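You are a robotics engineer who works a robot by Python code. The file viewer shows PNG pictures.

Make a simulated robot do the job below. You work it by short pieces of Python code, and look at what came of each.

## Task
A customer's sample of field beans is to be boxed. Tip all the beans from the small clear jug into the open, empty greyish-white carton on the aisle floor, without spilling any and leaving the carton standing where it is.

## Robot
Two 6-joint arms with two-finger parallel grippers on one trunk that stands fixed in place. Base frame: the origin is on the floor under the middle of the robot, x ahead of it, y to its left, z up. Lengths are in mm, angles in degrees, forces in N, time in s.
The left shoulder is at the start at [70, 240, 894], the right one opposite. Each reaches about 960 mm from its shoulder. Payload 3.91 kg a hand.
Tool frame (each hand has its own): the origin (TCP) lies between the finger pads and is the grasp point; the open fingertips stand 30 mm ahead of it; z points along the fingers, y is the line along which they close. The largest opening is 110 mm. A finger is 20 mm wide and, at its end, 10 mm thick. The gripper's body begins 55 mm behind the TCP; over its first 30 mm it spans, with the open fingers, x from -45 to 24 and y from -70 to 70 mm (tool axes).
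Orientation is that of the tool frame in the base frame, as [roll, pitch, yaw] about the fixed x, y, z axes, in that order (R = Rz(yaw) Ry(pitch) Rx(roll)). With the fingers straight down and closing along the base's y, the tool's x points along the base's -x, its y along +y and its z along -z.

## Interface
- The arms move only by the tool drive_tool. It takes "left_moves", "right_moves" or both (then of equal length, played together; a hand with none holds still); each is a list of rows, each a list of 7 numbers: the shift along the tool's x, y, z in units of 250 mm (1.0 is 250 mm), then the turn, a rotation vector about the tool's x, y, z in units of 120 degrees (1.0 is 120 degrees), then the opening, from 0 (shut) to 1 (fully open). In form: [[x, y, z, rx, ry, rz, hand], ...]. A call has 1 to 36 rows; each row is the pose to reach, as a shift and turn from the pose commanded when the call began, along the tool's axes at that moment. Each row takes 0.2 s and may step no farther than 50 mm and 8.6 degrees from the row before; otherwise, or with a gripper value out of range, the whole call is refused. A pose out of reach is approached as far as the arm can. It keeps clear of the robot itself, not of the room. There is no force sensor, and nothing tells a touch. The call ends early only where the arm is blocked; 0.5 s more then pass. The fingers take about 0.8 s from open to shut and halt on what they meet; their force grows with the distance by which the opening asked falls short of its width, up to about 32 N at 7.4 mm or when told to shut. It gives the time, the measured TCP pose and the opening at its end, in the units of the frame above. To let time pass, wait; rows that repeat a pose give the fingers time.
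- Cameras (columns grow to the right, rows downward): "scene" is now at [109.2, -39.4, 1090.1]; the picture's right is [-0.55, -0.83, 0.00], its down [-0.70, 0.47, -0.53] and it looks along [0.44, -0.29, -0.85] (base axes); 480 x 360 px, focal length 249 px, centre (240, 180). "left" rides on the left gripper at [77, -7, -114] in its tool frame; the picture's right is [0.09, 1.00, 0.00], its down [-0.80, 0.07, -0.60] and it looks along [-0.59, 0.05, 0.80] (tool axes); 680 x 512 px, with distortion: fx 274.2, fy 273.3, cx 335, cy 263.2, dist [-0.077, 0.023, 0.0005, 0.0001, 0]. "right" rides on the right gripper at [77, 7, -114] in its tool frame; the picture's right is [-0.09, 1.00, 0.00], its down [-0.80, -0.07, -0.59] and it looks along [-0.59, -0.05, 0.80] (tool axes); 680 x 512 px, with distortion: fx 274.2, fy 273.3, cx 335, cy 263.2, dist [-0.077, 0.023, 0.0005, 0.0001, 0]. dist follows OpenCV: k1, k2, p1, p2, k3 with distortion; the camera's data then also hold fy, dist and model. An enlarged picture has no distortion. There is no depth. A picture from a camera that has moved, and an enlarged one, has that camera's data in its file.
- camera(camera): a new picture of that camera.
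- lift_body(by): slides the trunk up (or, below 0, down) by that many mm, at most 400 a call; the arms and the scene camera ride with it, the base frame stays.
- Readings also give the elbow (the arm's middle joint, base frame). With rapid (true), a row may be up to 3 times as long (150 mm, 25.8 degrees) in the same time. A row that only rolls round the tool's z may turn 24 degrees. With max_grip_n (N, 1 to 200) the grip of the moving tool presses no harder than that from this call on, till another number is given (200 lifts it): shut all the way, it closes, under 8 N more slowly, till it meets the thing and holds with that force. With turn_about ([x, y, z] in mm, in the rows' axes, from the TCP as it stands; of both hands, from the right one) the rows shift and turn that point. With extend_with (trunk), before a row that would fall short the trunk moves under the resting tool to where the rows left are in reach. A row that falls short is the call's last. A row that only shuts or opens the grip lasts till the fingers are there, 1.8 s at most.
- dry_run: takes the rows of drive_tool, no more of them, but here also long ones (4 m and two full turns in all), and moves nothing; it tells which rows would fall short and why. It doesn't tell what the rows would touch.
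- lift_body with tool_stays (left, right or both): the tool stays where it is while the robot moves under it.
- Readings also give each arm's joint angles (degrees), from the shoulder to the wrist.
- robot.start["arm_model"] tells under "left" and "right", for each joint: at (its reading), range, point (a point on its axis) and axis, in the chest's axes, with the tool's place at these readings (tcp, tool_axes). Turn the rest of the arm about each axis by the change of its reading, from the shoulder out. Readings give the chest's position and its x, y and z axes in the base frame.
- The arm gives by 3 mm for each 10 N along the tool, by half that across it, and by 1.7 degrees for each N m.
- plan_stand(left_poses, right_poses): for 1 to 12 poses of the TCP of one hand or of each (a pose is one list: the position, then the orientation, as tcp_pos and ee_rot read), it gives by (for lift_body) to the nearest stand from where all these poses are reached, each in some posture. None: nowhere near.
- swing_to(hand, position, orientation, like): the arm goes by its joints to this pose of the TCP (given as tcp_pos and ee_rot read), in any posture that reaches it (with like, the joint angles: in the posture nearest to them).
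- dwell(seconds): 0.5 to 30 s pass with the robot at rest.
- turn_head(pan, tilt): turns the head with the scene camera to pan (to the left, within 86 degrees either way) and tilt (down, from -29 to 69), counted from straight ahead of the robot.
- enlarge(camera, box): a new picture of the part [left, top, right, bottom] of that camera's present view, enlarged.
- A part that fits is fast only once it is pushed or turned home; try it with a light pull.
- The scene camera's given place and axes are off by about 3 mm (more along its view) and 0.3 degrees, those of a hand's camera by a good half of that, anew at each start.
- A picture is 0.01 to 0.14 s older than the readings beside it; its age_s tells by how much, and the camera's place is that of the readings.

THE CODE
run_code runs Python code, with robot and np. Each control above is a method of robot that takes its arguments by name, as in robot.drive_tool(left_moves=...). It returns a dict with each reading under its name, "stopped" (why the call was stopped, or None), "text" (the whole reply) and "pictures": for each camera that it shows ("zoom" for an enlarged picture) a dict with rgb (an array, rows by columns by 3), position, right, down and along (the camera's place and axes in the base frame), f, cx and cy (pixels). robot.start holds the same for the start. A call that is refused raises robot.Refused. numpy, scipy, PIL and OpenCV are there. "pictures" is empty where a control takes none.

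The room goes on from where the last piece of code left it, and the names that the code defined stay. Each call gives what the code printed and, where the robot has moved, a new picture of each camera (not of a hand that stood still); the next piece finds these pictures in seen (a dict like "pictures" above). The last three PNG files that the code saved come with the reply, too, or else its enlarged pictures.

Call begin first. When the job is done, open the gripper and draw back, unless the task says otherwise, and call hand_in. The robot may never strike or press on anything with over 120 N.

Request:
begin()

```text
The code runs in /workdir/runs/start0.
t: 0.0
left_tcp_pos: [474.0, 239.6, 429.1]
left_ee_rot: [180.0, -0.1, -180.0]
left_grip_width: 109.9
left_joint angles: [6.7, 0.0, 0.0, 108.0, 0.0, -114.7, 0.0]
left_elbow: [137.3, 240.8, 488.5]
right_tcp_pos: [309.8, -391.2, 430.5]
right_ee_rot: [180.0, -0.2, -180.0]
right_grip_width: 110.2
right_joint angles: [-22.6, 43.6, 0.0, 125.1, 39.7, -94.0, 23.4]
right_elbow: [-24.2, -521.0, 611.6]
trunk travel left (down, up): [-389.0, 551.0]
chest position: [1.7, -1.2, 892.3]
chest axes: [[1.0, -0.0002, -0.0015], [0.0002, 1.0, 0.001], [0.0015, -0.001, 1.0]]
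head pan, tilt: [-33.6, 57.8]
at 0 s; pictures: scene, right, left
```

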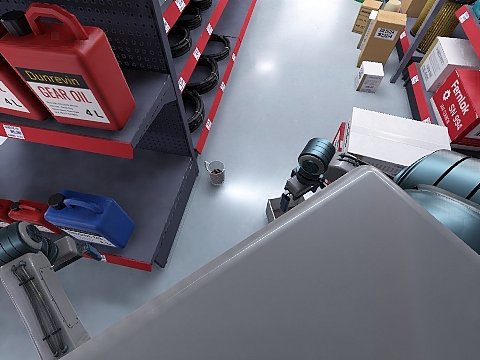

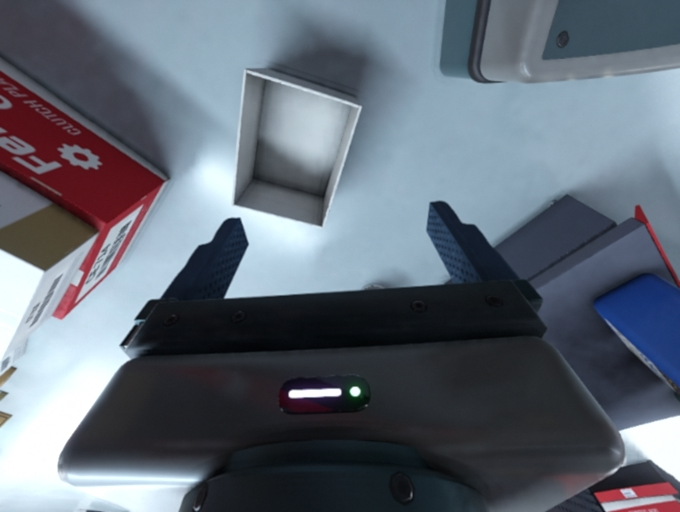

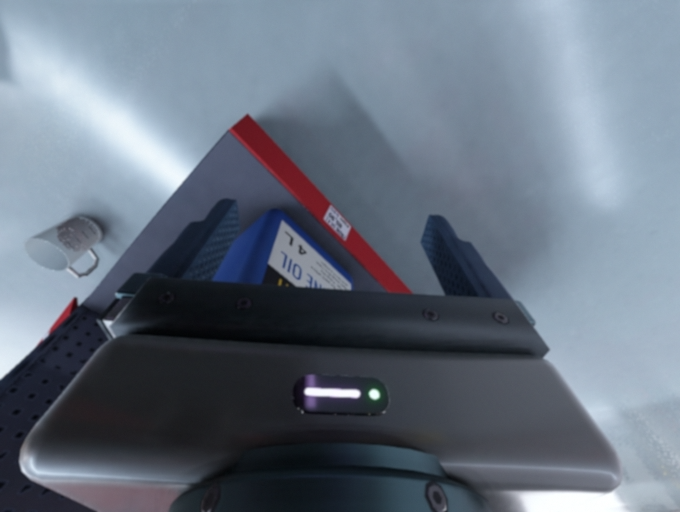

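```python
import json
print({k:(v if k!='pictures' else None) for k,v in robot.start.items()})
for k,p in robot.start['pictures'].items():
    print(k,{a:b for a,b in p.items() if a!='rgb'})
z=robot.enlarge(camera='scene',box=[185,145,245,195])
print({a:b for a,b in z['pictures']['zoom'].items() if a!='rgb'})
z2=robot.enlarge(camera='left',box=[10,190,130,300])
z3=robot.enlarge(camera='right',box=[200,45,400,245])
```

```text
{'stopped': None, 'text': 't: 0.0\nleft_tcp_pos: [474.0, 239.6, 429.1]\nleft_ee_rot: [180.0, -0.1, -180.0]\nleft_grip_width: 109.9\nleft_joint angles: [6.7, 0.0, 0.0, 108.0, 0.0, -114.7, 0.0]\nleft_elbow: [137.3, 240.8, 488.5]\nright_tcp_pos: [309.8, -391.2, 430.5]\nright_ee_rot: [180.0, -0.2, -180.0]\nright_grip_width: 110.2\nright_joint angles: [-22.6, 43.6, 0.0, 125.1, 39.7, -94.0, 23.4]\nright_elbow: [-24.2, -521.0, 611.6]\ntrunk travel left (down, up): [-389.0, 551.0]\nchest position: [1.7, -1.2, 892.3]\nchest axes: [[1.0, -0.0002, -0.0015], [0.0002, 1.0, 0.001], [0.0015, -0.001, 1.0]]\nhead pan, tilt: [-33.6, 57.8]', 't': 0.0, 'left_tcp_pos': [474.0, 239.6, 429.1], 'left_ee_rot': [180.0, -0.1, -180.0], 'left_grip_width': 109.9, 'left_joint angles': [6.7, 0.0, 0.0, 108.0, 0.0, -114.7, 0.0], 'left_elbow': [137.3, 240.8, 488.5], 'right_tcp_pos': [309.8, -391.2, 430.5], 'right_ee_rot': [180.0, -0.2, -180.0], 'right_grip_width': 110.2, 'right_joint angles': [-22.6, 43.6, 0.0, 125.1, 39.7, -94.0, 23.4], 'right_elbow': [-24.2, -521.0, 611.6], 'trunk travel left (down, up)': [-389.0, 551.0], 'chest position': [1.7, -1.2, 892.3], 'chest axes': [[1.0, -0.0002, -0.0015], [0.0002, 1.0, 0.001], [0.0015, -0.001, 1.0]], 'head pan, tilt': [-33.6, 57.8], 'pictures': None, 'arm_model': {'left': {'at': [6.74, 0.0, 0.0, 108.0, 0.0, -114.7, 0.0], 'range': [[-66.0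, 170.0], [-23.0, 147.0], [0.0, 0.0], [2.0, 144.0], [-164.0, 164.0], [-115.0, 115.0], [-172.0, 172.0]], 'point': [[68.6, 166.7, 0.6], [68.6, 240.9, 0.6], [83.2, 240.8, -121.6], [137.2, 240.5, -404.2], [250.2, 240.5, -374.0], [472.3, 240.6, -271.2], [472.5, 240.6, -326.2]], 'axis': [[0.0, -1.0, 0.001], [0.9929, 0.0001, 0.1188], [0.0, 0.0, 0.0], [0.0, -1.0, 0.0009], [-0.9076, -0.0004, -0.4198], [0.0, -1.0, 0.0009], [-0.0021, 0.0009, 1.0]], 'slides': [False, False, False, False, False, False, False], 'tcp': [472.7, 240.5, -461.2], 'tool_axes': [[-1.0, 0.0, -0.0021], [0.0, 1.0, -0.0009], [0.0021, -0.0009, -1.0]]}, 'right': {'at': [-22.61, 43.61, 0.0, 125.11, 39.65, -94.01, 23.4], 'range': [[-66.0, 170.0], [-23.0, 147.0], [0.0, 0.0], [2.0, 144.0], [-164.0, 164.0], [-115.0, 115.0], [-172.0, 172.0]], 'point': [[68.6, -164.9, 1.0], [68.6, -239.1, 1.0], [34.5, -324.1, -81.2], [-26.6, -522.2, -280.6], [84.9, -487.8, -287.8], [308.9, -390.7, -270.4], [309.0, -390.7, -325.4]], 'axis': [[0.0, -1.0, 0.001], [-0.9237, 0.0004, 0.3831], [0.0, 0.0, 0.0], [0.2642, -0.7235, 0.6378], [0.9152, 0.3968, 0.0709], [0.3977, -0.9175, 0.0017], [0.0016, -0.0011, -1.0]], 'slides': [False, False, False, False, False, False, False], 'tcp': [309.2, -390.9, -460.4], 'tool_axes': [[-1.0, -0.0005, -0.0016], [-0.0005, 1.0, -0.0011], [0.0016, -0.0011, -1.0]]}}}
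scene {'position': array([ 109.2,  -39.4, 1090.1]), 'right': array([-0.5542, -0.8324,  0.    ]), 'down': array([-0.7049,  0.4693, -0.5318]), 'along': array([ 0.4426, -0.2948, -0.8469]), 'f': 248.7, 'cx': 240.0, 'cy': 180.0, 'age_s': 0.04}
right {'position': array([ 234. , -386.4,  545. ]), 'right': array([0.0897, 0.9959, 0.0011]), 'down': array([ 0.802 , -0.0728,  0.5929]), 'along': array([ 0.5906, -0.0524, -0.8053]), 'f': 274.2, 'cx': 335.0, 'cy': 263.2, 'fy': 273.3, 'dist': array([-0.077 ,  0.023 ,  0.0005,  0.0001,  0.    ]), 'model': 'radial', 'age_s': 0.039}
left {'position': array([395.9, 233.1, 543.4]), 'right': array([-0.0866,  0.9962,  0.0012]), 'down': array([0.8019, 0.069 , 0.5935]), 'along': array([ 0.5912,  0.0525, -0.8048]), 'f': 274.2, 'cx': 335.0, 'cy': 263.2, 'fy': 273.3, 'dist': array([-0.077 ,  0.023 ,  0.0005,  0.0001,  0.    ]), 'model': 'radial', 'age_s': 0.029}
{'position': array([ 109.2,  -39.4, 1090.1]), 'right': array([-0.5542, -0.8324,  0.    ]), 'down': array([-0.7049,  0.4693, -0.5318]), 'along': array([ 0.4426, -0.2948, -0.8469]), 'f': 1790.9, 'cx': 420.0, 'cy': 252.0, 'age_s': 0.04}
at 0 s; pictures: 002_zoom.png, 003_zoom.png, 004_zoom.png
```

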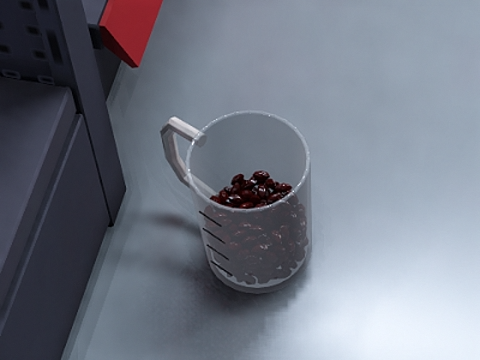

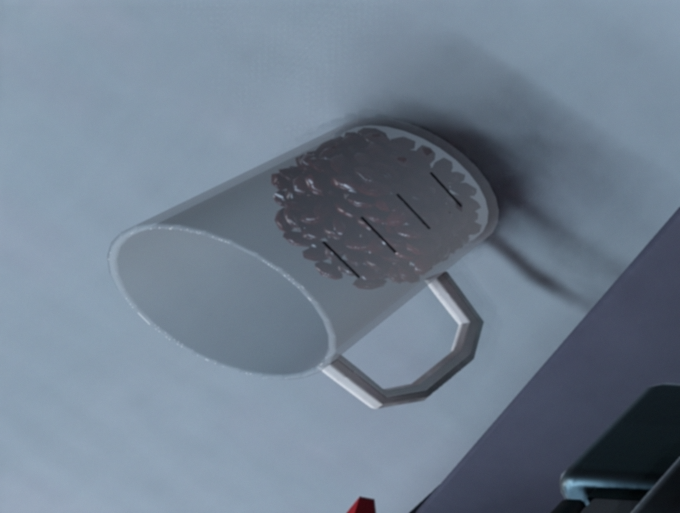

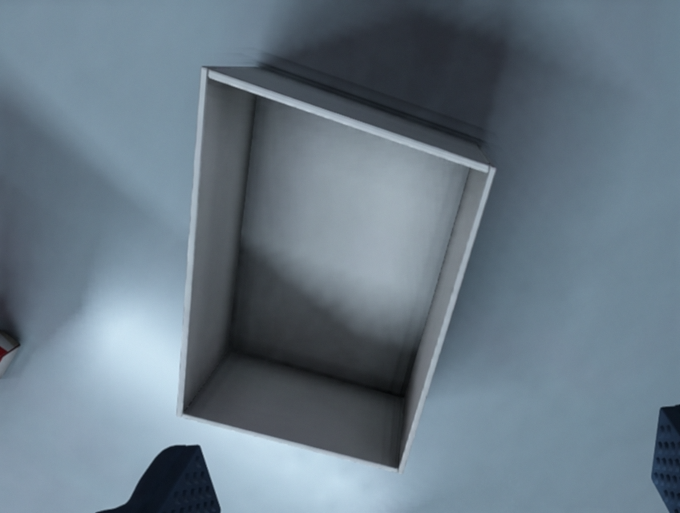

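```python
import cv2
from scipy.spatial.transform import Rotation as Rot
from PIL import Image
np.set_printoptions(precision=1,suppress=True)
def ray(p,u,v):
    f=p['f'];fy=p.get('fy',f)
    if p.get('dist') is not None:
        K=np.array([[f,0,p['cx']],[0,fy,p['cy']],[0,0,1]])
        x,y=cv2.undistortPointsIter(np.array([[[u,v]]],float),K,np.array(p['dist'],float),None,None,(3,100,1e-9))[0,0]
    else: x,y=(u-p['cx'])/f,(v-p['cy'])/fy
    d=np.array(p['along'])+x*np.array(p['right'])+y*np.array(p['down'])
    return np.array(p['position'],float),d/np.linalg.norm(d)
def onz(p,u,v,z=0):
    o,d=ray(p,u,v); return o+d*(z-o[2])/d[2]
def tri(*rs):
    A=np.zeros((3,3));b=np.zeros(3)
    for o,d in rs:
        M=np.eye(3)-np.outer(d,d);A+=M;b+=M@o
    x=np.linalg.solve(A,b)
    return x,[np.linalg.norm(np.cross(x-o,d)) for o,d in rs]
def proj(p,X):
    X=np.atleast_2d(X)-np.array(p['position'])
    c=np.stack([X@p['right'],X@p['down'],X@p['along']],1)
    x=c[:,0]/c[:,2];y=c[:,1]/c[:,2]
    if p.get('dist') is not None:
        k1,k2,p1,p2,k3=p['dist'];r2=x*x+y*y;s=1+k1*r2+k2*r2*r2+k3*r2**3
        x,y=x*s+2*p1*x*y+p2*(r2+2*x*x),y*s+p1*(r2+2*y*y)+2*p2*x*y
    return np.stack([p['cx']+p['f']*x,p['cy']+p.get('fy',p['f'])*y],1)
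S=z['pictures']['zoom'];L=z2['pictures']['zoom'];Rz=z3['pictures']['zoom']
print('rim centre',tri(ray(S,249,161),ray(L,222,300)))
print('handle top corner',tri(ray(S,167,125),ray(L,378,403)))
print('handle top root',tri(ray(S,200,139),ray(L,330,364)))
print('base',onz(S,257,255,0), onz(L,430,185,0))
for h in (100,110,120,130):
    print(h,[onz(S,*q,h) for q in [(187,161),(311,161),(249,111),(249,211)]])
print('carton bottom',[onz(Rz,*q,3) for q in [(256,96),(229,348),(403,395),(468,168)]])
print('outer bottom',[onz(Rz,*q,0) for q in [(260,66),(486,148)]])
for h in (80,90,100,110,120,130,140):
    print(h,[onz(Rz,*q,h) for q in [(203,67),(177,415),(402,472),(496,168)]])
S0=robot.start['pictures']['scene']
print('shelf corner', onz(S0,163,267,0),onz(S0,198,174,0))
print(tri(ray(S0,150,271),ray(robot.start['pictures']['left'],247,115)))
```

```text
rim centre (array([ 741.9, -324.8,  111.5]), [np.float64(1.2535701248675715), np.float64(1.2535701248676097)])
handle top corner (array([ 804.8, -296.3,  102.6]), [np.float64(0.888493003554311), np.float64(0.8884930035541537)])
handle top root (array([ 784.1, -309.8,  100.1]), [np.float64(0.6785397945950048), np.float64(0.6785397945953002)])
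base [ 741.6 -320.     0. ] [ 744.5 -320.2    0. ]
100 [array([ 774. , -293.4,  100. ]), array([ 727.7, -363. ,  100. ]), array([ 786.9, -349.7,  100. ]), array([ 716.1, -307.5,  100. ])]
110 [array([ 767.3, -290.9,  110. ]), array([ 721.4, -359.8,  110. ]), array([ 780. , -346.5,  110. ]), array([ 710. , -304.8,  110. ])]
120 [array([ 760.6, -288.3,  120. ]), array([ 715.2, -356.5,  120. ]), array([ 773.2, -343.4,  120. ]), array([ 703.8, -302.1,  120. ])]
130 [array([ 753.9, -285.7,  130. ]), array([ 708.9, -353.2,  130. ]), array([ 766.4, -340.3,  130. ]), array([ 697.7, -299.4,  130. ])]
carton bottom [array([ 236.7, -503.6,    3. ]), array([ 402.5, -567.7,    3. ]), array([ 456.1, -429. ,    3. ]), array([ 291.5, -363.7,    3. ])]
outer bottom [array([ 220.9, -497.6,    0. ]), array([ 280.7, -350.2,    0. ])]
80 [array([ 220.4, -513.5,   80. ]), array([ 425. , -594.8,   80. ]), array([ 488.8, -431.1,   80. ]), array([ 284.8, -349.9,   80. ])]
90 [array([ 220.7, -510.8,   90. ]), array([ 420.9, -590.3,   90. ]), array([ 483.4, -430.2,   90. ]), array([ 283.8, -350.7,   90. ])]
100 [array([ 221., -508.,  100.]), array([ 416.7, -585.9,  100. ]), array([ 477.9, -429.2,  100. ]), array([ 282.7, -351.5,  100. ])]
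110 [array([ 221.3, -505.3,  110. ]), array([ 412.6, -581.4,  110. ]), array([ 472.4, -428.3,  110. ]), array([ 281.6, -352.2,  110. ])]
120 [array([ 221.6, -502.6,  120. ]), array([ 408.5, -576.9,  120. ]), array([ 466.9, -427.3,  120. ]), array([ 280.5, -353. ,  120. ])]
130 [array([ 221.9, -499.8,  130. ]), array([ 404.4, -572.4,  130. ]), array([ 461.4, -426.3,  130. ]), array([ 279.4, -353.8,  130. ])]
140 [array([ 222.2, -497.1,  140. ]), array([ 400.3, -567.9,  140. ]), array([ 456. , -425.4,  140. ]), array([ 278.3, -354.6,  140. ])]
shelf corner [497.1  94.7   0. ] [ 832.2 -255.8    0. ]
(array([457. , 122.4, 146.7]), [np.float64(1.2236842492969324), np.float64(1.2236842492969446)])
at 0 s; pictures: none, as the robot has not moved
```

```python
views={}
for name,(pan,tilt) in dict(a=(25,45),b=(-75,45),c=(-25,35),d=(75,45)).items():
    r=robot.turn_head(pan=pan,tilt=tilt)
    p=r['pictures'].get('scene') or robot.camera(camera='scene')['pictures']['scene']
    views[name]=p
    print(name,p['position'],r['t'])
im=np.vstack([np.hstack([views['a']['rgb'],views['c']['rgb']]),np.hstack([views['d']['rgb'],views['b']['rgb']])])
Image.fromarray(im).resize((1440,1080),Image.LANCZOS).save('around.png')
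R0=robot.start['pictures']['right']
print('base corner',[ (h,onz(R0,441,75,h),onz(R0,480,82,h)) for h in (0,50,100,200)])
print('red box',[ (h,onz(R0,168,178,h),onz(R0,0,57,h)) for h in (0,50,100)])
```

```text
a [ 125.4   33.2 1106.9] 1.7
b [  72.8  -79.6 1106.9] 3.8
c [ 131.6  -38.3 1121.8] 5.4
d [  72.7   77.5 1107. ] 7.6
base corner [(0, array([ 256. , -208.5,    0. ]), array([ 270.7, -139.8,    0. ])), (50, array([ 254. , -224.8,   50. ]), array([ 267.3, -162.4,   50. ])), (100, array([ 252. , -241.2,  100. ]), array([ 264., -185.,  100.])), (200, array([ 248. , -273.8,  200. ]), array([ 257.2, -230.3,  200. ]))]
red box [(0, array([ 384.4, -745.1,    0. ]), array([ 162.8, -932.2,    0. ])), (50, array([ 370.6, -712.2,   50. ]), array([ 169.3, -882.2,   50. ])), (100, array([ 356.8, -679.3,  100. ]), array([ 175.8, -832.1,  100. ]))]
at 8 s; pictures: scene, around.png
```

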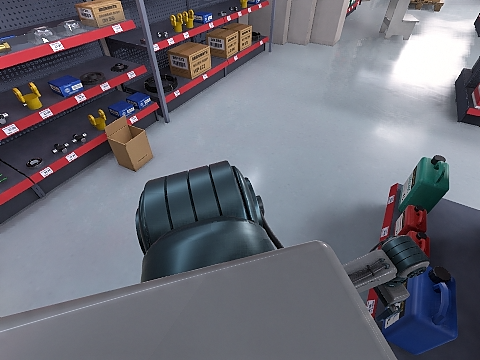

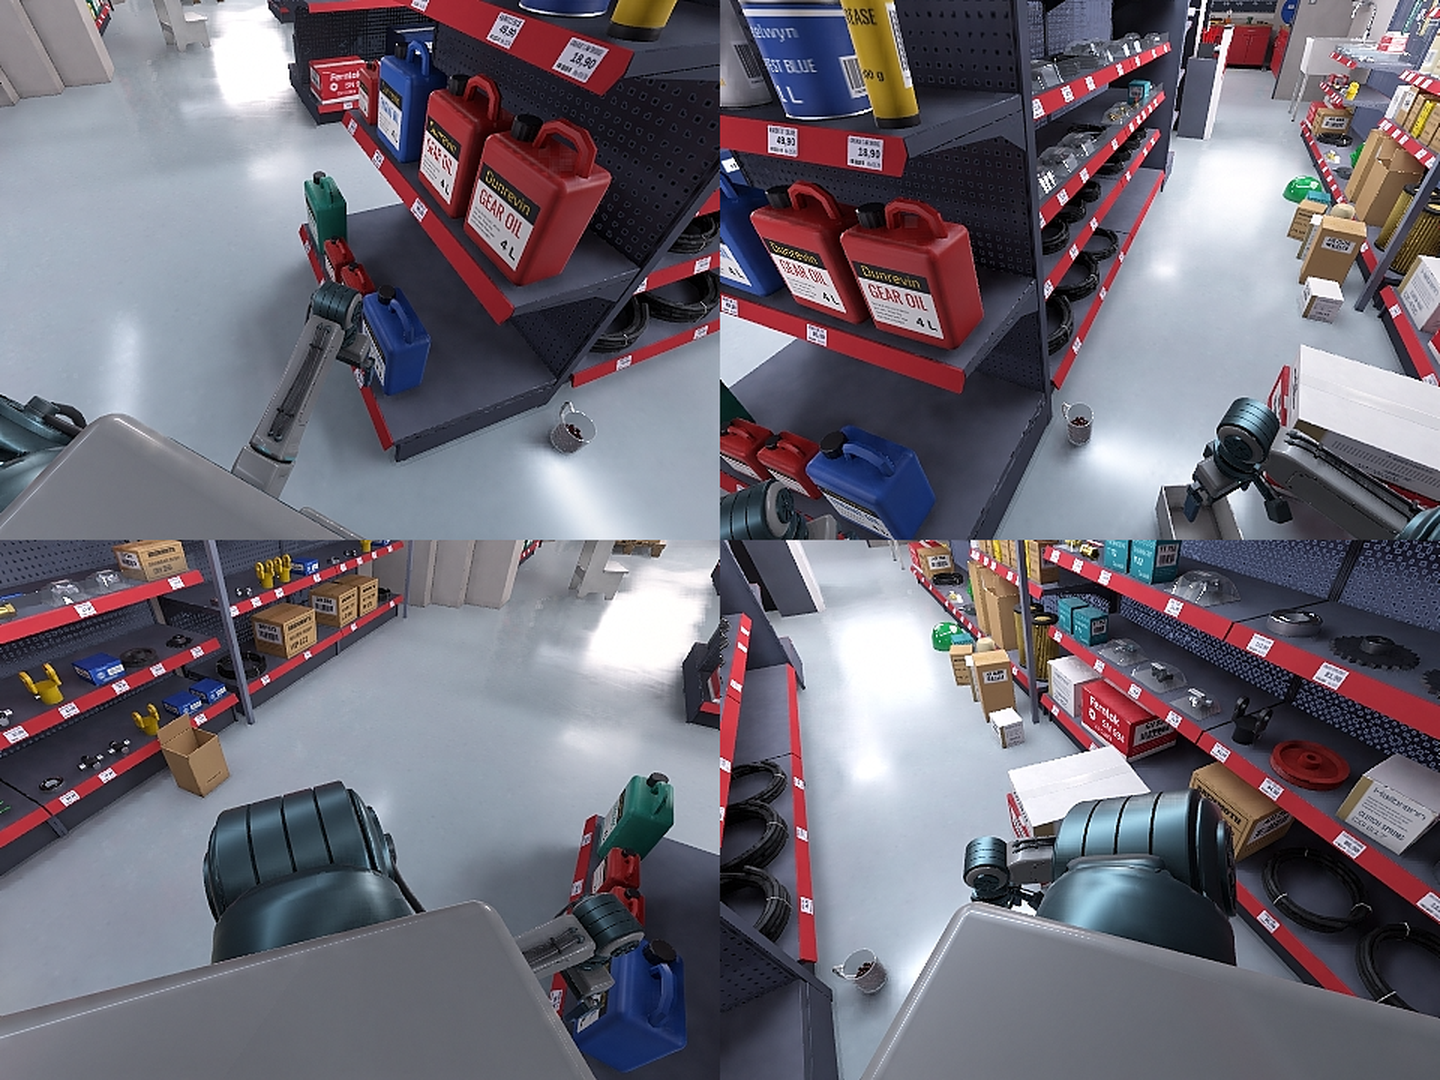

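```python
def V(name,u,v):
    off=dict(a=(0,0),c=(720,0),d=(0,540),b=(720,540))[name]
    return ray(views[name],(u-off[0])/1.5,(v-off[1])/1.5)
L0=robot.start['pictures']['left']
# white box corners
print('white box', tri(V('c',1301,346),V('b',1008,772),ray(S0,353,107)))
print('white box near', tri(V('c',1284,420),V('b',1032,822),ray(S0,348,152)))
print('white box far', tri(V('b',1112,745),ray(S0,447,127)))
for h in (250,300,350,400,450):
    print(h,[onz(S0,*q,h) for q in [(353,107),(348,152),(447,127)]])
print('shelf2 corner',[ (h,onz(views['a'],510/1.5,308/1.5,h),onz(views['c'],(965-720)/1.5,373/1.5,h)) for h in (500,600,700)])
print('blue cap',tri(V('a',386,294),V('c',832,443),V('d',662,950)))
print('blue cap',tri(V('a',386,294),ray(S0,56,200)))
AM=robot.start['arm_model']
def fk(side,q):
    m=AM[side];T=np.eye(4);pts=[]
    for i in range(7):
        a=np.array(m['axis'][i]);p=np.array(m['point'][i])
        pts.append((T@np.r_[p,1])[:3])
        if np.linalg.norm(a)<.5: continue
        a=a/np.linalg.norm(a)
        R=Rot.from_rotvec(a*np.radians(q[i]-m['at'][i])).as_matrix()
        M=np.eye(4);M[:3,:3]=R;M[:3,3]=p-R@p
        T=T@M
    R0_=np.array(m['tool_axes']).T
    return (T@np.r_[m['tcp'],1])[:3],T[:3,:3]@R0_,np.array(pts)
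print(fk('right',AM['right']['at']))
print(fk('right',[0,0,0,0,0,0,0]))
```

```text
white box (array([ 551.9, -943.7,  319.6]), [np.float64(2.7359044469240037), np.float64(2.5957383218642396), np.float64(0.8431200305458928)])
white box near (array([ 349.3, -625. ,  440.2]), [np.float64(24.479753556990822), np.float64(20.98372539890134), np.float64(7.577642659261888)])
white box far (array([  248.6, -1181.2,   322.3]), [np.float64(2.3749137937437457), np.float64(2.3749137937436773)])
250 [array([  592.9, -1025.4,   250. ]), array([ 409.5, -796.3,  250. ]), array([  259.8, -1285. ,   250. ])]
300 [array([ 564.1, -966.7,  300. ]), array([ 391.6, -751.3,  300. ]), array([  250.9, -1210.9,   300. ])]
350 [array([ 535.3, -908. ,  350. ]), array([ 373.7, -706.2,  350. ]), array([  241.9, -1136.7,   350. ])]
400 [array([ 506.5, -849.3,  400. ]), array([ 355.9, -661.2,  400. ]), array([  232.9, -1062.6,   400. ])]
450 [array([ 477.7, -790.7,  450. ]), array([ 338. , -616.1,  450. ]), array([ 224. , -988.5,  450. ])]
shelf2 corner [(500, array([704.1, -42. , 500. ]), array([697.7, -37.4, 500. ])), (600, array([608.7, -29.6, 600. ]), array([606.7, -37.5, 600. ])), (700, array([513.4, -17.2, 700. ]), array([515.6, -37.7, 700. ]))]
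blue cap (array([691.6, 227.5, 433.1]), [np.float64(3.275680296925048), np.float64(3.2650857008611816), np.float64(0.11167268140560639)])
blue cap (array([685.9, 223.4, 440.2]), [np.float64(3.8092579812034217), np.float64(3.8092579812033116)])
(array([ 309.2, -390.9, -460.4]), array([[-1., -0.,  0.],
       [-0.,  1., -0.],
       [-0., -0., -1.]]), array([[  68.6, -164.9,    1. ],
       [  68.6, -239.1,    1. ],
       [  34.5, -324.1,  -81.2],
       [ -26.6, -522.2, -280.6],
       [  84.9, -487.8, -287.8],
       [ 308.9, -390.7, -270.4],
       [ 309. , -390.7, -325.4]]))
(array([  70.2, -240. , -958.9]), array([[-1.,  0.,  0.],
       [ 0.,  1., -0.],
       [-0., -0., -1.]]), array([[  68.6, -164.9,    1. ],
       [  68.6, -239.1,    1. ],
       [  68.8, -239.3, -122.1],
       [  89.3, -239.5, -409. ],
       [  69.4, -239.6, -524.2],
       [  69.9, -239.8, -768.9],
       [  70. , -239.8, -823.9]]))
at 8 s; pictures: none, as the robot has not moved
```

```python
from scipy.optimize import least_squares
IDX=[0,1,3,4,5,6]
def ik(side,pos,R,H,q0):
    m=AM[side];rg=np.array(m['range'])[IDX]
    tgt=np.array(pos)-np.array([1.7,-1.2,H])
    def f(x):
        q=np.zeros(7);q[IDX]=x
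        p,Rm,_=fk(side,q)
        return np.r_[p-tgt,200*Rot.from_matrix(Rm@R.T).as_rotvec()]
    x0=np.clip(np.array(q0,float)[IDX],rg[:,0]+.1,rg[:,1]-.1)
    s=least_squares(f,x0,bounds=(rg[:,0],rg[:,1]),max_nfev=40,xtol=1e-5,ftol=1e-5)
    q=np.zeros(7);q[IDX]=s.x
    return q,np.linalg.norm(s.fun)
def toolR(a,phi,flip=False):
    a=np.radians(a);phi=np.radians(phi)
    z=np.array([np.cos(phi)*np.cos(a),np.cos(phi)*np.sin(a),-np.sin(phi)])
    y=np.array([-np.sin(a),np.cos(a),0])*(-1 if flip else 1)
    return np.stack([np.cross(y,z),y,z],1)
rng=np.random.default_rng(0)
def allik(side,pos,R,H,n=10):
    rg=np.array(AM[side]['range']);out=[]
    for i in range(n):
        q0=rng.uniform(rg[:,0],rg[:,1]);q0[:4]=[10,20,0,80]
        q,e=ik(side,pos,R,H,q0)
        if e<1 and not any(np.abs(q-o).max()<3 for o in out): out.append(q)
    return out
import time;t0=time.time()
for H in (520,600):
  for a in (-30,-10,10):
    for flip in (False,True):
        for q in allik('right',[738,-323,70],toolR(a,35,flip),H,6):
            pts=fk('right',q)[2]+[1.7,-1.2,H]
            print(H,a,flip,q,'elbow',pts[3],'wrist',pts[5])
print(time.time()-t0)
```

```text
520 -30 False [  22.1    0.5    0.    75.7  149.    51.4 -140.8] elbow [ 244.  -244.2  149.1] wrist [ 603.3 -245.1  179. ]
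520 -30 False [ 22.1   0.5   0.   75.7 -31.  -51.4  39.2] elbow [ 244.  -244.3  149.1] wrist [ 603.2 -245.2  179. ]
520 -30 True [  22.1    0.5    0.    75.7  -31.   -51.4 -140.8] elbow [ 243.9 -244.4  149. ] wrist [ 603.2 -245.3  179. ]
520 -30 True [ 22.1   0.5   0.   75.7 149.   51.4  39.2] elbow [ 244.  -244.3  149.1] wrist [ 603.2 -245.2  179. ]
520 -10 False [ 19.5   6.4   0.   79.   -4.2 -44.5  12.4] elbow [ 226.1 -286.3  144. ] wrist [ 584.7 -296.   179. ]
520 -10 True [  19.5    6.4    0.    79.    -4.1  -44.5 -167.6] elbow [ 226.  -286.3  144. ] wrist [ 584.7 -296.1  178.9]
520 10 False [ 19.9  12.4   0.   77.2  26.8 -44.1 -18.3] elbow [ 225.9 -328.8  151.6] wrist [ 584.7 -350.   179. ]
520 10 False [  19.9   12.4    0.    77.2 -153.2   44.2  161.7] elbow [ 225.9 -328.8  151.6] wrist [ 584.7 -349.9  179. ]
520 10 True [  19.9   12.4    0.    77.2 -153.2   44.1  -18.3] elbow [ 225.9 -328.8  151.6] wrist [ 584.7 -350.   179. ]
520 10 True [ 19.9  12.4   0.   77.2  26.8 -44.1 161.7] elbow [ 225.9 -328.8  151.6] wrist [ 584.7 -350.1  178.9]
600 -30 False [ 22.5   0.4   0.   62.4 -38.2 -40.7  49.4] elbow [ 246.4 -243.8  230.2] wrist [ 603.2 -245.2  179. ]
600 -30 False [  22.5    0.4    0.    62.4  141.8   40.7 -130.6] elbow [ 246.4 -243.7  230.2] wrist [ 603.3 -245.1  179. ]
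600 -30 True [ 22.5   0.4   0.   62.4 141.8  40.7  49.4] elbow [ 246.4 -243.8  230.2] wrist [ 603.2 -245.2  179. ]
600 -10 False [ 19.7   5.5   0.   66.1  -6.9 -31.8  14.8] elbow [ 227.4 -280.2  223.8] wrist [ 584.7 -296.   179. ]
600 10 False [ 20.3  10.8   0.   64.1  32.7 -32.8 -27.8] elbow [ 229.4 -317.3  230.5] wrist [ 584.7 -350.   178.9]
600 10 False [  20.3   10.8    0.    64.1 -147.3   32.9  152.2] elbow [ 229.4 -317.3  230.5] wrist [ 584.8 -349.9  179. ]
600 10 True [  20.3   10.8    0.    64.1 -147.3   32.9  -27.8] elbow [ 229.5 -317.3  230.5] wrist [ 584.8 -350.   179. ]
600 10 True [ 20.3  10.8   0.   64.1  32.7 -32.8 152.2] elbow [ 229.4 -317.3  230.5] wrist [ 584.7 -350.1  178.9]
3.370405673980713
at 8 s; pictures: none, as the robot has not moved
```

```python
def pour_pose(b,t,phi,hg=70,back=8,flip=False,C=(343,-464),top=135,off=-10):
    R0_=toolR(0,phi,flip)
    lip_t=R0_.T@np.array([back+42,0,112-hg])
    R=toolR(b,phi+t,flip)
    zl=top+15+112*max(0,np.cos(np.radians(t)))
    d=np.array([np.cos(np.radians(b)),np.sin(np.radians(b)),0])
    lip=np.array([C[0],C[1],zl])+off*d
    return lip-R@lip_t,R
rg=np.array(AM['right']['range'])[IDX]
t0=time.time()
for H in (650,780):
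 for b in (-110,-90,-70,-45,-21,20,45,70,90,110):
  for flip in (False,):
    p,R=pour_pose(b,0,35,flip=flip)
    for q in allik('right',p,R,H,4):
        ok=True;qs=[q];el=[]
        for t in range(15,136,15):
            p,R=pour_pose(b,t,35,flip=flip)
            q,e=ik('right',p,R,H,q)
            if e>1: ok=False;break
            qs.append(q);el.append(fk('right',q)[2][3]+[0,0,H])
        qs=np.array(qs)
        print(H,b,flip,'OK' if ok else 'fail at %d'%t,qs[0],qs[-1],'margin %.0f'%np.minimum(qs[:,IDX]-rg[:,0],rg[:,1]-qs[:,IDX]).min())
print(time.time()-t0)
```

```text
650 -90 False fail at 30 [ -13.9    1.8    0.   120.   125.6   99.9 -102.8] [ -12.     8.6    0.   125.9  145.8  111.3 -101.8] margin 4
650 -90 False fail at 30 [-13.9   1.8   0.  120.  -54.4 -99.9  77.2] [ -12.     8.6    0.   125.9  -34.1 -111.3   78.2] margin 4
650 -70 False fail at 135 [-25.5   5.8   0.  127.5 -46.8 -83.8  70.7] [  -8.8   50.3    0.    82.8  109.9 -106.6   66.3] margin 7
650 -70 False fail at 30 [ -25.4    5.7    0.   127.5  133.1   83.8 -109.3] [ -22.7   14.1    0.   133.   154.    98.5 -109.8] margin 10
650 -45 False fail at 105 [-40.3  22.9   0.  132.3 -33.9 -65.8  72. ] [ -13.6   50.9    0.   104.4   78.8 -104.9   59. ] margin 6
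650 -45 False fail at 15 [ -40.3   22.8    0.   132.3  146.1   65.8 -108.1] [ -40.3   22.8    0.   132.3  146.1   65.8 -108.1] margin 12
650 -21 False fail at 15 [-55.7  49.9   0.  130.6 145.2  47.9 -89.5] [-55.7  49.9   0.  130.6 145.2  47.9 -89.5] margin 10
650 -21 False fail at 30 [-55.7  50.    0.  130.6 -34.8 -47.9  90.6] [-59.7  69.4   0.  135.9 -14.  -56.7  95.6] margin 6
650 90 False fail at 30 [ -22.1   65.8    0.    81.8  124.1  -82.2 -115.3] [ -34.4   79.9    0.    91.4  124.9  -63.6 -112.4] margin 32
650 110 False OK [  -3.    54.4    0.    74.8  102.8 -108.5 -119.5] [-24.5  10.4   0.  113.5 -70.4 -74.2 -91.5] margin 7
650 110 False fail at 90 [ -3.   54.4   0.   74.8 -77.2 108.5  60.5] [ -22.    58.5    0.   117.7 -147.3   85.5   95.3] margin 7
780 -110 False OK [  -4.5    2.8    0.    90.9  -49.7 -104.2  104.7] [-11.4  39.4   0.   57.  128.6 -88.3  54.4] margin 9
780 -90 False fail at 30 [-14.7   1.2   0.   99.8 126.1  87.4 -85.9] [-15.3   5.7   0.  107.5 145.5  92.8 -90.1] margin 18
780 -90 False OK [-14.7   1.2   0.   99.8 -53.9 -87.4  94.1] [   0.5   37.1    0.    46.4  110.3 -108.4   50.3] margin 7
780 -70 False fail at 135 [-25.    3.6   0.  106.5 -52.3 -69.7  86.1] [   0.5   36.7    0.    59.3   89.3 -111.    49.3] margin 4
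780 -70 False fail at 30 [-25.    3.6   0.  106.5 127.7  69.7 -94. ] [ -24.8    8.8    0.   113.6  149.    78.4 -101.9] margin 15
780 -45 False fail at 105 [-36.3  13.6   0.  110.6 -45.7 -48.3  80.1] [  -9.4   35.5    0.    86.2   59.6 -103.6   43. ] margin 11
780 -45 False fail at 30 [-36.3  13.5   0.  110.6 134.3  48.2 -99.9] [ -36.    19.6    0.   117.4  159.1   59.8 -112.8] margin 5
780 -21 False fail at 15 [-44.3  28.    0.  109.2 137.1  27.6 -98.7] [-44.3  28.    0.  109.2 137.1  27.6 -98.7] margin 22
780 -21 False fail at 105 [-44.3  28.    0.  109.2 -42.9 -27.7  81.4] [  -7.5   32.7    0.    86.6   44.8 -112.8   20.5] margin 2
780 20 False fail at 30 [-47.4  49.3   0.   96.1 -12.   13.4  48.3] [ -51.2   57.8    0.   104.2 -116.8    8.1  160. ] margin 12
780 45 False fail at 105 [ -38.6   53.4    0.    83.9  140.1  -40.4 -115.9] [  -9.8   26.5    0.    93.3    1.8 -108.4  -46.1] margin 7
780 70 False fail at 90 [-21.9  50.9   0.   70.5 -60.3  70.3  62.8] [ -17.7   37.9    0.   100.9 -161.4   90.4  118.1] margin 3
780 70 False OK [ -21.9   50.9    0.    70.5  119.7  -70.3 -117.2] [  -3.3    5.7    0.    76.1  -68.5 -104.4  -69.4] margin 11
780 90 False OK [  -6.6   46.4    0.    60.2  101.9  -92.5 -124.6] [-11.9   5.    0.   84.  -75.5 -86.4 -72.5] margin 23
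780 90 False fail at 90 [ -6.6  46.4   0.   60.2 -78.1  92.5  55.4] [ -17.8   37.9    0.   101.  -163.6   83.9   99.4] margin 0
780 110 False OK [   6.9   40.9    0.    51.4   81.6 -109.5 -137. ] [-20.1   6.8   0.   89.7 -80.3 -67.9 -72. ] margin 5
780 110 False fail at 90 [  6.9  40.9   0.   51.4 -98.4 109.5  43. ] [ -17.9   37.9    0.   101.  -163.6   77.    80.7] margin 0
8.253031253814697
at 8 s; pictures: none, as the robot has not moved
```

```python
state=dict(r)
def upd(x):
    global state
    state=x
    if x.get('stopped'): print('STOPPED',x['stopped'])
    return x
def pose(side):
    return np.array(state[side+'_tcp_pos'],float),Rot.from_euler('xyz',state[side+'_ee_rot'],degrees=True).as_matrix()
grip={'left':1.0,'right':1.0}
def rows_for(side,poses,g=None):
    p0,R0_=pose(side);g=grip[side] if g is None else g
    return [list(map(float,np.r_[R0_.T@(np.array(p)-p0)/250,np.degrees(Rot.from_matrix(R0_.T@R).as_rotvec())/120,g])) for p,R in poses]
def interp(p0,R0_,p1,R1,mm=30,deg=6,ease=True):
    p1=np.array(p1,float);rv=Rot.from_matrix(R0_.T@R1).as_rotvec()
    k=1.5 if ease else 1
    n=max(2,int(np.ceil(k*max(np.linalg.norm(p1-p0)/mm,np.degrees(np.linalg.norm(rv))/deg))))
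    s=np.arange(1,n+1)/n
    if ease: s=3*s**2-2*s**3
    return [(p0+(p1-p0)*u,R0_@Rot.from_rotvec(rv*u).as_matrix()) for u in s]
def play(side,poses,**kw):
    for i in range(0,len(poses),36):
        x=upd(robot.drive_tool(**{side+'_moves':rows_for(side,poses[i:i+36])},**kw))
        if x.get('stopped'): break
    show(side);return x
def show(side):
    print(side,'t',state['t'],state[side+'_tcp_pos'],state[side+'_ee_rot'],'w',state[side+'_grip_width'],'q',state[side+'_joint angles'],'elbow',state[side+'_elbow'],'H',state['chest position'][2])
def move(side,p,R=None,mm=35,deg=7,**kw):
    p0,R0_=pose(side)
    return play(side,interp(p0,R0_,p,R0_ if R is None else R,mm,deg),**kw)
def zoom_at(cam,X,half):
    p=robot.camera(camera=cam)['pictures'][cam]
    u,v=proj(p,X)[0];h,w=p['rgb'].shape[:2]
    hw=half*w/h
    u=np.clip(u,hw,w-hw);v=np.clip(v,half,h-half)
    return robot.enlarge(camera=cam,box=[int(u-hw),int(v-half),int(u+hw),int(v+half)])['pictures']['zoom']
move('right',[300,-520,440],toolR(0,100))
C2=zoom_at('right',[343,-464,100],95)
```

```text
right t 9.9 [299.7, -519.1, 439.8] [179.9, -9.7, -179.9] w 110.2 q [-31.4, 72.2, 0.0, 112.2, 65.4, -76.4, 21.7] elbow [22.0, -629.6, 775.6] H 892.3
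at 10 s; pictures: scene, right, 016_zoom.png
```

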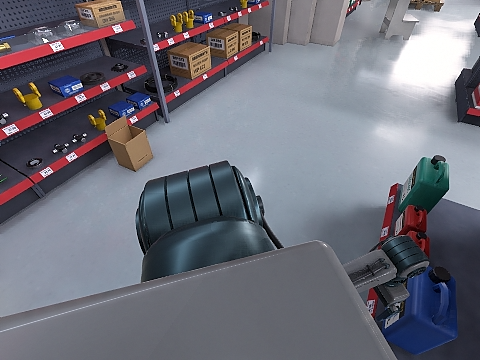

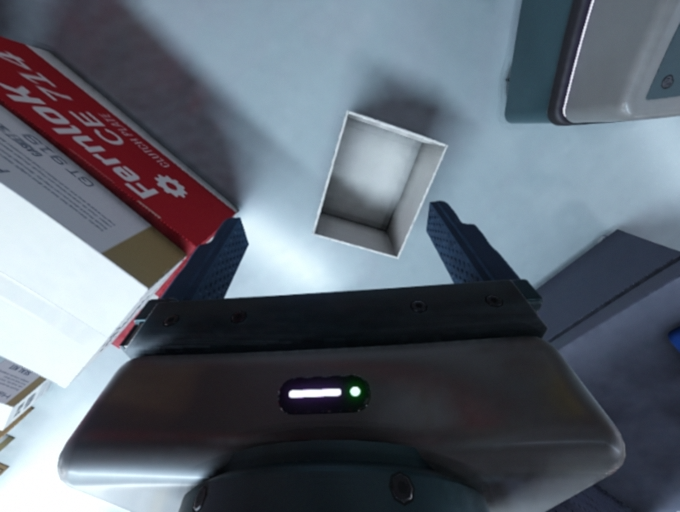

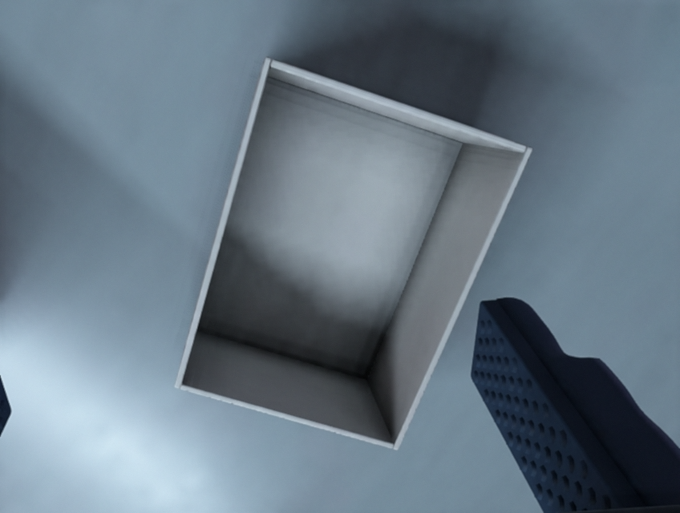

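```python
A=[(203,67),(177,415),(402,472),(496,168)];B=[(267,58),(176,387),(396,449),(532,149)]
CC=[]
for a,b in zip(A,B):
    x,e=tri(ray(Rz,*a),ray(C2,*b));CC.append(x);print(x,np.round(e,1))
CC=np.array(CC);print('centre',CC.mean(0),[np.linalg.norm(CC[i]-CC[i-1]) for i in range(4)])
R1=seen['right']
print('base top corner',tri(ray(R0,480,82),ray(R1,556,125)),'bottom',tri(ray(R0,441,75),ray(R1,507,121)))
print('red box corner',tri(ray(R0,168,178),ray(R1,238,210)))
def look(p,target,up):
    z=np.array(target,float)-p;z/=np.linalg.norm(z)
    x=np.array(up,float)-z*np.dot(up,z);x/=np.linalg.norm(x)
    return np.stack([x,np.cross(z,x),z],1)
for H in (780,):
  for p in ([430,20,480],[450,-40,450],[400,60,500]):
    for up in ([0,0,1],[-1,0,0],[0,0,-1],[1,0,0]):
        R=look(np.array(p,float),[400,-440,130],up)
        for q in allik('left',p,R,H,4):
            pts=fk('left',q)[2]+[1.7,-1.2,H]
            print(H,p,up,q,'elbow',pts[3],'wrist',pts[5])
```

```text
[ 222.2 -501.2  125. ] [0.4 0.4]
[ 406.4 -573.9  126.7] [0.6 0.6]
[ 466.4 -427.1  121.8] [0.4 0.4]
[ 280.5 -353.3  123.5] [0.4 0.4]
centre [ 343.9 -463.9  124.2] [np.float64(159.01433566471712), np.float64(198.10332374638222), np.float64(158.6891296108816), np.float64(200.0537661557842)]
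base top corner (array([ 261.6, -200.8,  134.9]), [np.float64(0.03749820418138916), np.float64(0.03749820418129465)]) bottom (array([ 254. , -221.9,   40.8]), [np.float64(0.36916643424476314), np.float64(0.36916643424467993)])
red box corner (array([ 382.9, -741. ,    6.2]), [np.float64(0.21000649720455558), np.float64(0.21000649720446823)])
at 10 s; pictures: none, as the robot has not moved
```

```python
for H in (780,):
  for p in ([330,60,400],[380,40,350],[420,40,380],[300,100,450]):
    for up in ([0,0,1],[-1,0,0]):
        R=look(np.array(p,float),[450,-440,150],up)
        for q in allik('left',p,R,H,6):
            pts=fk('left',q)[2]+[1.7,-1.2,H]
            print(H,p,up,q,'elbow',pts[3],'wrist',pts[5])
for H in (680,740,800):
    print(H,'grasp',ik('right',[731,-320,72],toolR(-15,35),H,[20,5,0,60,-7,-30,15]))
    for b in (70,80,90):
        q=np.array([-10,40,0,80,60,-70,-100.]);
        for t in (40,70,100,135):
            p,R=pour_pose(b,t,35,top=124)
            q,e=ik('right',p,R,H,q)
            print('  ',b,t,q,round(e,1),(fk('right',q)[2]+[0,0,H])[[3,5]].ravel())
```

```text
780 [330, 60, 400] [0, 0, 1] [-21.2  -3.8   0.  129.   58.2 -88.4 110.8] elbow [-58.5 212.  391.7] wrist [290.  226.2 483. ]
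780 [330, 60, 400] [0, 0, 1] [ -21.2   -3.8    0.   129.  -121.7   88.3  -69.2] elbow [-58.3 212.4 391.6] wrist [290.2 226.2 483. ]
780 [330, 60, 400] [-1, 0, 0] [ -21.2   -3.8    0.   129.  -121.7   88.4 -165.2] elbow [-58.2 212.3 391.6] wrist [290.3 226.2 483.1]
780 [330, 60, 400] [-1, 0, 0] [-21.2  -3.8   0.  129.1  58.2 -88.4  14.8] elbow [-58.3 211.9 391.7] wrist [290.1 226.1 483.1]
780 [380, 40, 350] [0, 0, 1] [-13.2  -5.1   0.  113.4  61.7 -88.2 101.8] elbow [ -3.1 202.6 378.3] wrist [354.6 213.8 422.4]
780 [380, 40, 350] [0, 0, 1] [ -13.2   -5.1    0.   113.4 -118.2   88.2  -78.2] elbow [ -2.9 202.9 378.3] wrist [354.8 213.9 422.3]
780 [380, 40, 350] [-1, 0, 0] [-13.2  -5.1   0.  113.4  61.7 -88.2   8.6] elbow [ -3.  202.5 378.3] wrist [354.6 213.8 422.5]
780 [420, 40, 380] [0, 0, 1] [ -4.3  -5.5   0.  111.9  59.3 -96.3 106.5] elbow [ 60.3 199.8 372.1] wrist [409.2 211.1 461.9]
780 [420, 40, 380] [0, 0, 1] [  -4.3   -5.5    0.   111.9 -120.7   96.3  -73.5] elbow [ 60.4 200.1 372.1] wrist [409.4 211.1 461.9]
780 [420, 40, 380] [-1, 0, 0] [ -4.3  -5.5   0.  111.9  59.3 -96.3  15. ] elbow [ 60.3 199.8 372.1] wrist [409.3 211.1 462. ]
780 [420, 40, 380] [-1, 0, 0] [  -4.3   -5.5    0.   111.9 -120.7   96.3 -165. ] elbow [ 60.5 200.  372.1] wrist [409.5 211.1 462. ]
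780 [300, 100, 450] [0, 0, 1] [ -24.     8.6    0.   140.  -116.5   84.   -56.7] elbow [-75.5 301.  401.7] wrist [255.3 261.5 539.6]
780 [300, 100, 450] [0, 0, 1] [-24.    8.6   0.  140.   63.5 -84.  123.3] elbow [-75.8 300.5 401.7] wrist [255.1 261.4 539.6]
780 [300, 100, 450] [-1, 0, 0] [-24.    8.6   0.  140.   63.4 -84.1  25.9] elbow [-75.6 300.5 401.7] wrist [255.2 261.4 539.7]
780 [300, 100, 450] [-1, 0, 0] [ -23.9    8.6    0.   140.  -116.5   84.  -154.1] elbow [-75.4 300.9 401.6] wrist [255.3 261.4 539.7]
680 grasp (array([ 22.2,   3.4,   0. ,  49.8, -27.5, -20.6,  36.5]), np.float64(3.0708068143557016e-10))
   70 40 [-49.1  90.    0.  104.7  94.  -36.6 -64.1] 14.3 [  81.7 -649.1  666.3  313.4 -577.3  399.6]
   70 70 [-66.  116.7   0.  114.3  56.3 -37.6  -5.6] 15.3 [ 244.9 -605.3  738.3  328.8 -489.4  407.4]
   70 100 [-66.  127.4   0.  119.   59.5 -52.6   3.5] 91.3 [ 303.9 -564.9  764.6  349.4 -440.5  429.3]
   70 135 [-66.  147.    0.  120.8  78.1 -62.8   8.1] 170.1 [ 390.7 -462.3  803.3  393.1 -371.6  454.4]
   80 40 [-47.3  90.    0.  103.5  97.  -39.4 -76.5] 3.3 [  82.2 -649.1  666.7  323.1 -585.   406.3]
   80 70 [-66.  117.1   0.  113.9  53.  -36.8 -12.5] 15.7 [ 247.5 -603.9  739.4  331.8 -490.5  407.8]
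   80 100 [-66.  125.5   0.  120.3  50.2 -54.1  -0.3] 91.1 [ 294.2 -572.7  760.2  338.1 -439.4  428.2]
   80 135 [-66.  146.3   0.  123.6  68.1 -64.9   8. ] 171.8 [ 388.2 -466.4  802.2  376.6 -365.6  456.2]
   90 40 [-32.6  76.5   0.  101.5  87.2 -58.5 -85.9] 0.0 [  34.  -637.9  590.   341.2 -587.3  408.3]
   90 70 [-22.1  55.6   0.  112.3  36.5 -86.5 -70. ] 0.0 [   0.5 -577.8  459.3  341.2 -480.2  393.5]
   90 100 [-16.5  26.8   0.  112.4 -19.2 -99.6 -85.6] 0.0 [ -15.2 -424.7  324.6  341.2 -371.2  329.9]
   90 135 [-14.9   6.4   0.  100.9 -73.7 -90.5 -85.8] 0.0 [ -16.4 -285.5  282.1  341.2 -280.   237.1]
740 grasp (array([ 29.8,   3. ,   0. ,  26.5, -74.6,  -9.8,  84.4]), np.float64(5.401802547828486e-10))
   70 40 [-34.6  67.    0.   99.6  77.8 -53.1 -68.8] 0.0 [  -5.5 -616.8  598.3  298.7 -579.8  408.3]
   70 70 [-20.7  46.    0.  105.5  30.3 -88.4 -57.5] 0.0 [ -13.1 -534.4  467.8  335.3 -479.2  393.5]
   70 100 [ -11.3   21.7    0.    99.5  -20.7 -104.6  -71.2] 0.0 [  14.  -391.3  363.7  372.6 -376.7  329.9]
   70 135 [  -4.6    6.2    0.    82.2  -69.3 -106.2  -74. ] 0.0 [  56.4 -283.6  333.1  403.7 -291.   237.1]
   80 40 [-28.7  63.5   0.   96.9  76.9 -61.2 -80.7] 0.0 [  -1.3 -606.3  571.2  319.6 -585.4  408.3]
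   80 70 [-20.2  45.8   0.  105.1  29.  -86.3 -67.5] 0.0 [ -10.9 -533.3  466.   338.2 -480.   393.5]
   80 100 [-13.6  21.8   0.  101.5 -22.5 -98.  -77.8] 0.0 [  -1.  -391.9  366.4  357.1 -372.5  329.9]
   80 135 [ -8.9   5.5   0.   86.3 -72.5 -97.1 -75.9] 0.0 [  25.9 -278.6  334.6  373.  -282.8  237.1]
   90 40 [-22.9  59.9   0.   94.5  74.5 -69.1 -91.6] 0.0 [   7.4 -594.2  544.3  341.2 -587.3  408.3]
   90 70 [-19.6  45.5   0.  104.8  28.1 -84.1 -77.5] 0.0 [  -8.6 -531.8  463.7  341.2 -480.2  393.5]
   90 100 [-16.   22.3   0.  103.3 -23.3 -91.  -83.9] 0.0 [ -16.1 -395.2  370.9  341.2 -371.2  329.9]
   90 135 [-13.2   5.4   0.   89.9 -74.8 -87.7 -77. ] 0.0 [  -4.6 -278.1  339.   341.2 -280.   237.1]
800 grasp (array([  37. ,    3. ,    0. ,    6. , -137.7,  -12.1,  148.3]), np.float64(31.941355564843956))
   70 40 [-26.4  53.6   0.   91.2  69.4 -59.9 -76.6] 0.0 [ -21.1 -569.5  574.5  298.6 -579.8  408.3]
   70 70 [-18.1  38.1   0.   96.7  23.3 -83.7 -63.5] 0.0 [ -12.2 -492.7  488.5  335.3 -479.2  393.5]
   70 100 [ -9.9  18.4   0.   89.2 -23.5 -96.1 -68.5] 0.0 [  22.2 -368.8  414.3  372.6 -376.7  329.9]
   70 135 [  -1.5    5.3    0.    68.9  -67.8 -102.4  -64.3] 0.0 [  78.7 -277.3  392.4  403.8 -291.   237.1]
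   80 40 [-22.   51.9   0.   88.5  68.7 -65.8 -87.9] 0.0 [  -7.  -561.9  559.   319.6 -585.4  408.3]
   80 70 [-17.6  38.    0.   96.3  22.3 -81.4 -73.3] 0.0 [  -9.7 -492.   487.3  338.2 -480.   393.5]
   80 100 [-12.1  18.4   0.   91.2 -25.7 -89.5 -75. ] 0.0 [   7.2 -368.6  416.3  357.1 -372.5  329.9]
   80 135 [ -5.8   4.7   0.   73.3 -72.4 -94.  -66.5] 0.0 [  47.8 -272.8  392.4  373.  -282.8  237.1]
   90 40 [-17.5  49.8   0.   86.   66.7 -71.6 -98.5] 0.0 [   8.6 -552.7  543.   341.2 -587.3  408.3]
   90 70 [-17.1  37.8   0.   96.   21.7 -79.1 -83.2] 0.0 [  -7.1 -490.9  485.7  341.2 -480.2  393.5]
   90 100 [-14.4  18.7   0.   93.  -27.  -82.6 -81.2] 0.0 [  -7.9 -370.8  419.8  341.2 -371.2  329.9]
   90 135 [-10.1   4.6   0.   77.1 -76.3 -85.1 -67.7] 0.0 [  17.3 -272.1  395.1  341.2 -280.   237.1]
at 10 s; pictures: none, as the robot has not moved
```

```python
def eul(R): return [float(v) for v in Rot.from_matrix(R).as_euler('xyz',degrees=True)]
RL=look(np.array([335,70,400.]),[480,-440,130],[0,0,1])
qL,e=ik('left',[335,70,512],RL,892.3,[-21,-4,0,129,58,-88,111]);print(qL,e)
upd(robot.swing_to(hand='left',position=[335,70,512],orientation=eul(RL),like=[float(v) for v in qL]));show('left')
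upd(robot.turn_head(pan=-28,tilt=50))
RG=toolR(-15,35)
p0,R0_=pose('right')
path=interp(p0,R0_,[630,-293,385],RG,35,7)
d=robot.dry_run(right_moves=rows_for('right',path));print(d['text'])
q=np.array(state['right_joint angles'])
for p,R in path[::3]:
    q,e=ik('right',p,R,892.3,q);print(q,round(e,1))
```

```text
[-21.3  -1.9   0.  129.6  57.9 -86.  113. ] 4.2407974774421996e-09
left t 13.6 [335.8, 69.4, 510.3] [179.7, -62.8, -73.9] w 109.9 q [-21.2, -2.0, 0.0, 129.7, 57.8, -86.1, 113.1] elbow [-61.2, 227.1, 502.3] H 892.3
every row is in reach
[-30.4  70.5   0.  112.1  64.2 -77.4  21.2] 0.0
[-22.5  59.6   0.  113.2  53.7 -82.2  21.8] 0.0
[-13.2  42.5   0.  113.4  35.3 -83.8  20.2] 0.0
[ -6.1  24.3   0.  109.5  14.8 -75.5  16.5] 0.0
[ -0.9  10.3   0.  101.3  -1.9 -59.1  16.2] 0.0
[  3.    3.    0.   92.7 -13.7 -45.2  20.8] 0.0
at 16 s; pictures: scene, left
```

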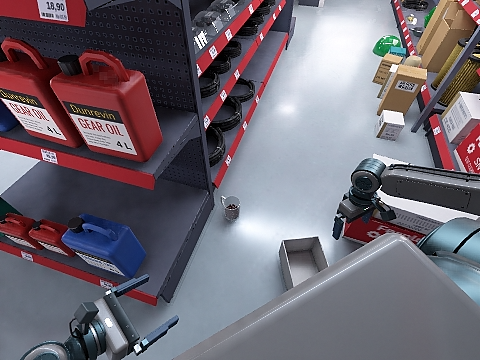

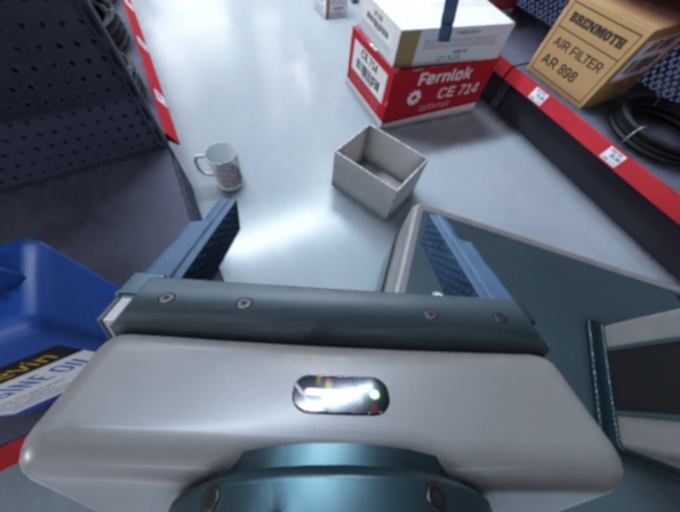

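```python
JL=zoom_at('left',[742,-323,60],40)
play('right',path)
upd(robot.lift_body(by=-150));show('right');show('left')
```

```text
right t 19.7 [631.4, -294.5, 386.0] [-179.7, 54.8, 164.9] w 110.2 q [4.3, 1.8, 0.0, 90.4, -16.9, -42.3, 22.8] elbow [121.3, -251.7, 485.0] H 893.1
right t 22.1 [631.3, -294.0, 234.9] [-179.7, 54.8, 164.9] w 110.2 q [4.3, 1.7, 0.0, 90.4, -17.0, -42.3, 22.8] elbow [120.3, -251.9, 337.9] H 743.2
left t 22.1 [334.9, 71.0, 362.7] [179.7, -62.8, -74.0] w 109.9 q [-21.1, -2.0, 0.0, 129.6, 57.7, -86.2, 113.1] elbow [-59.5, 227.6, 355.4] H 743.2
at 22 s; pictures: scene, right, left, 023_zoom.png
```

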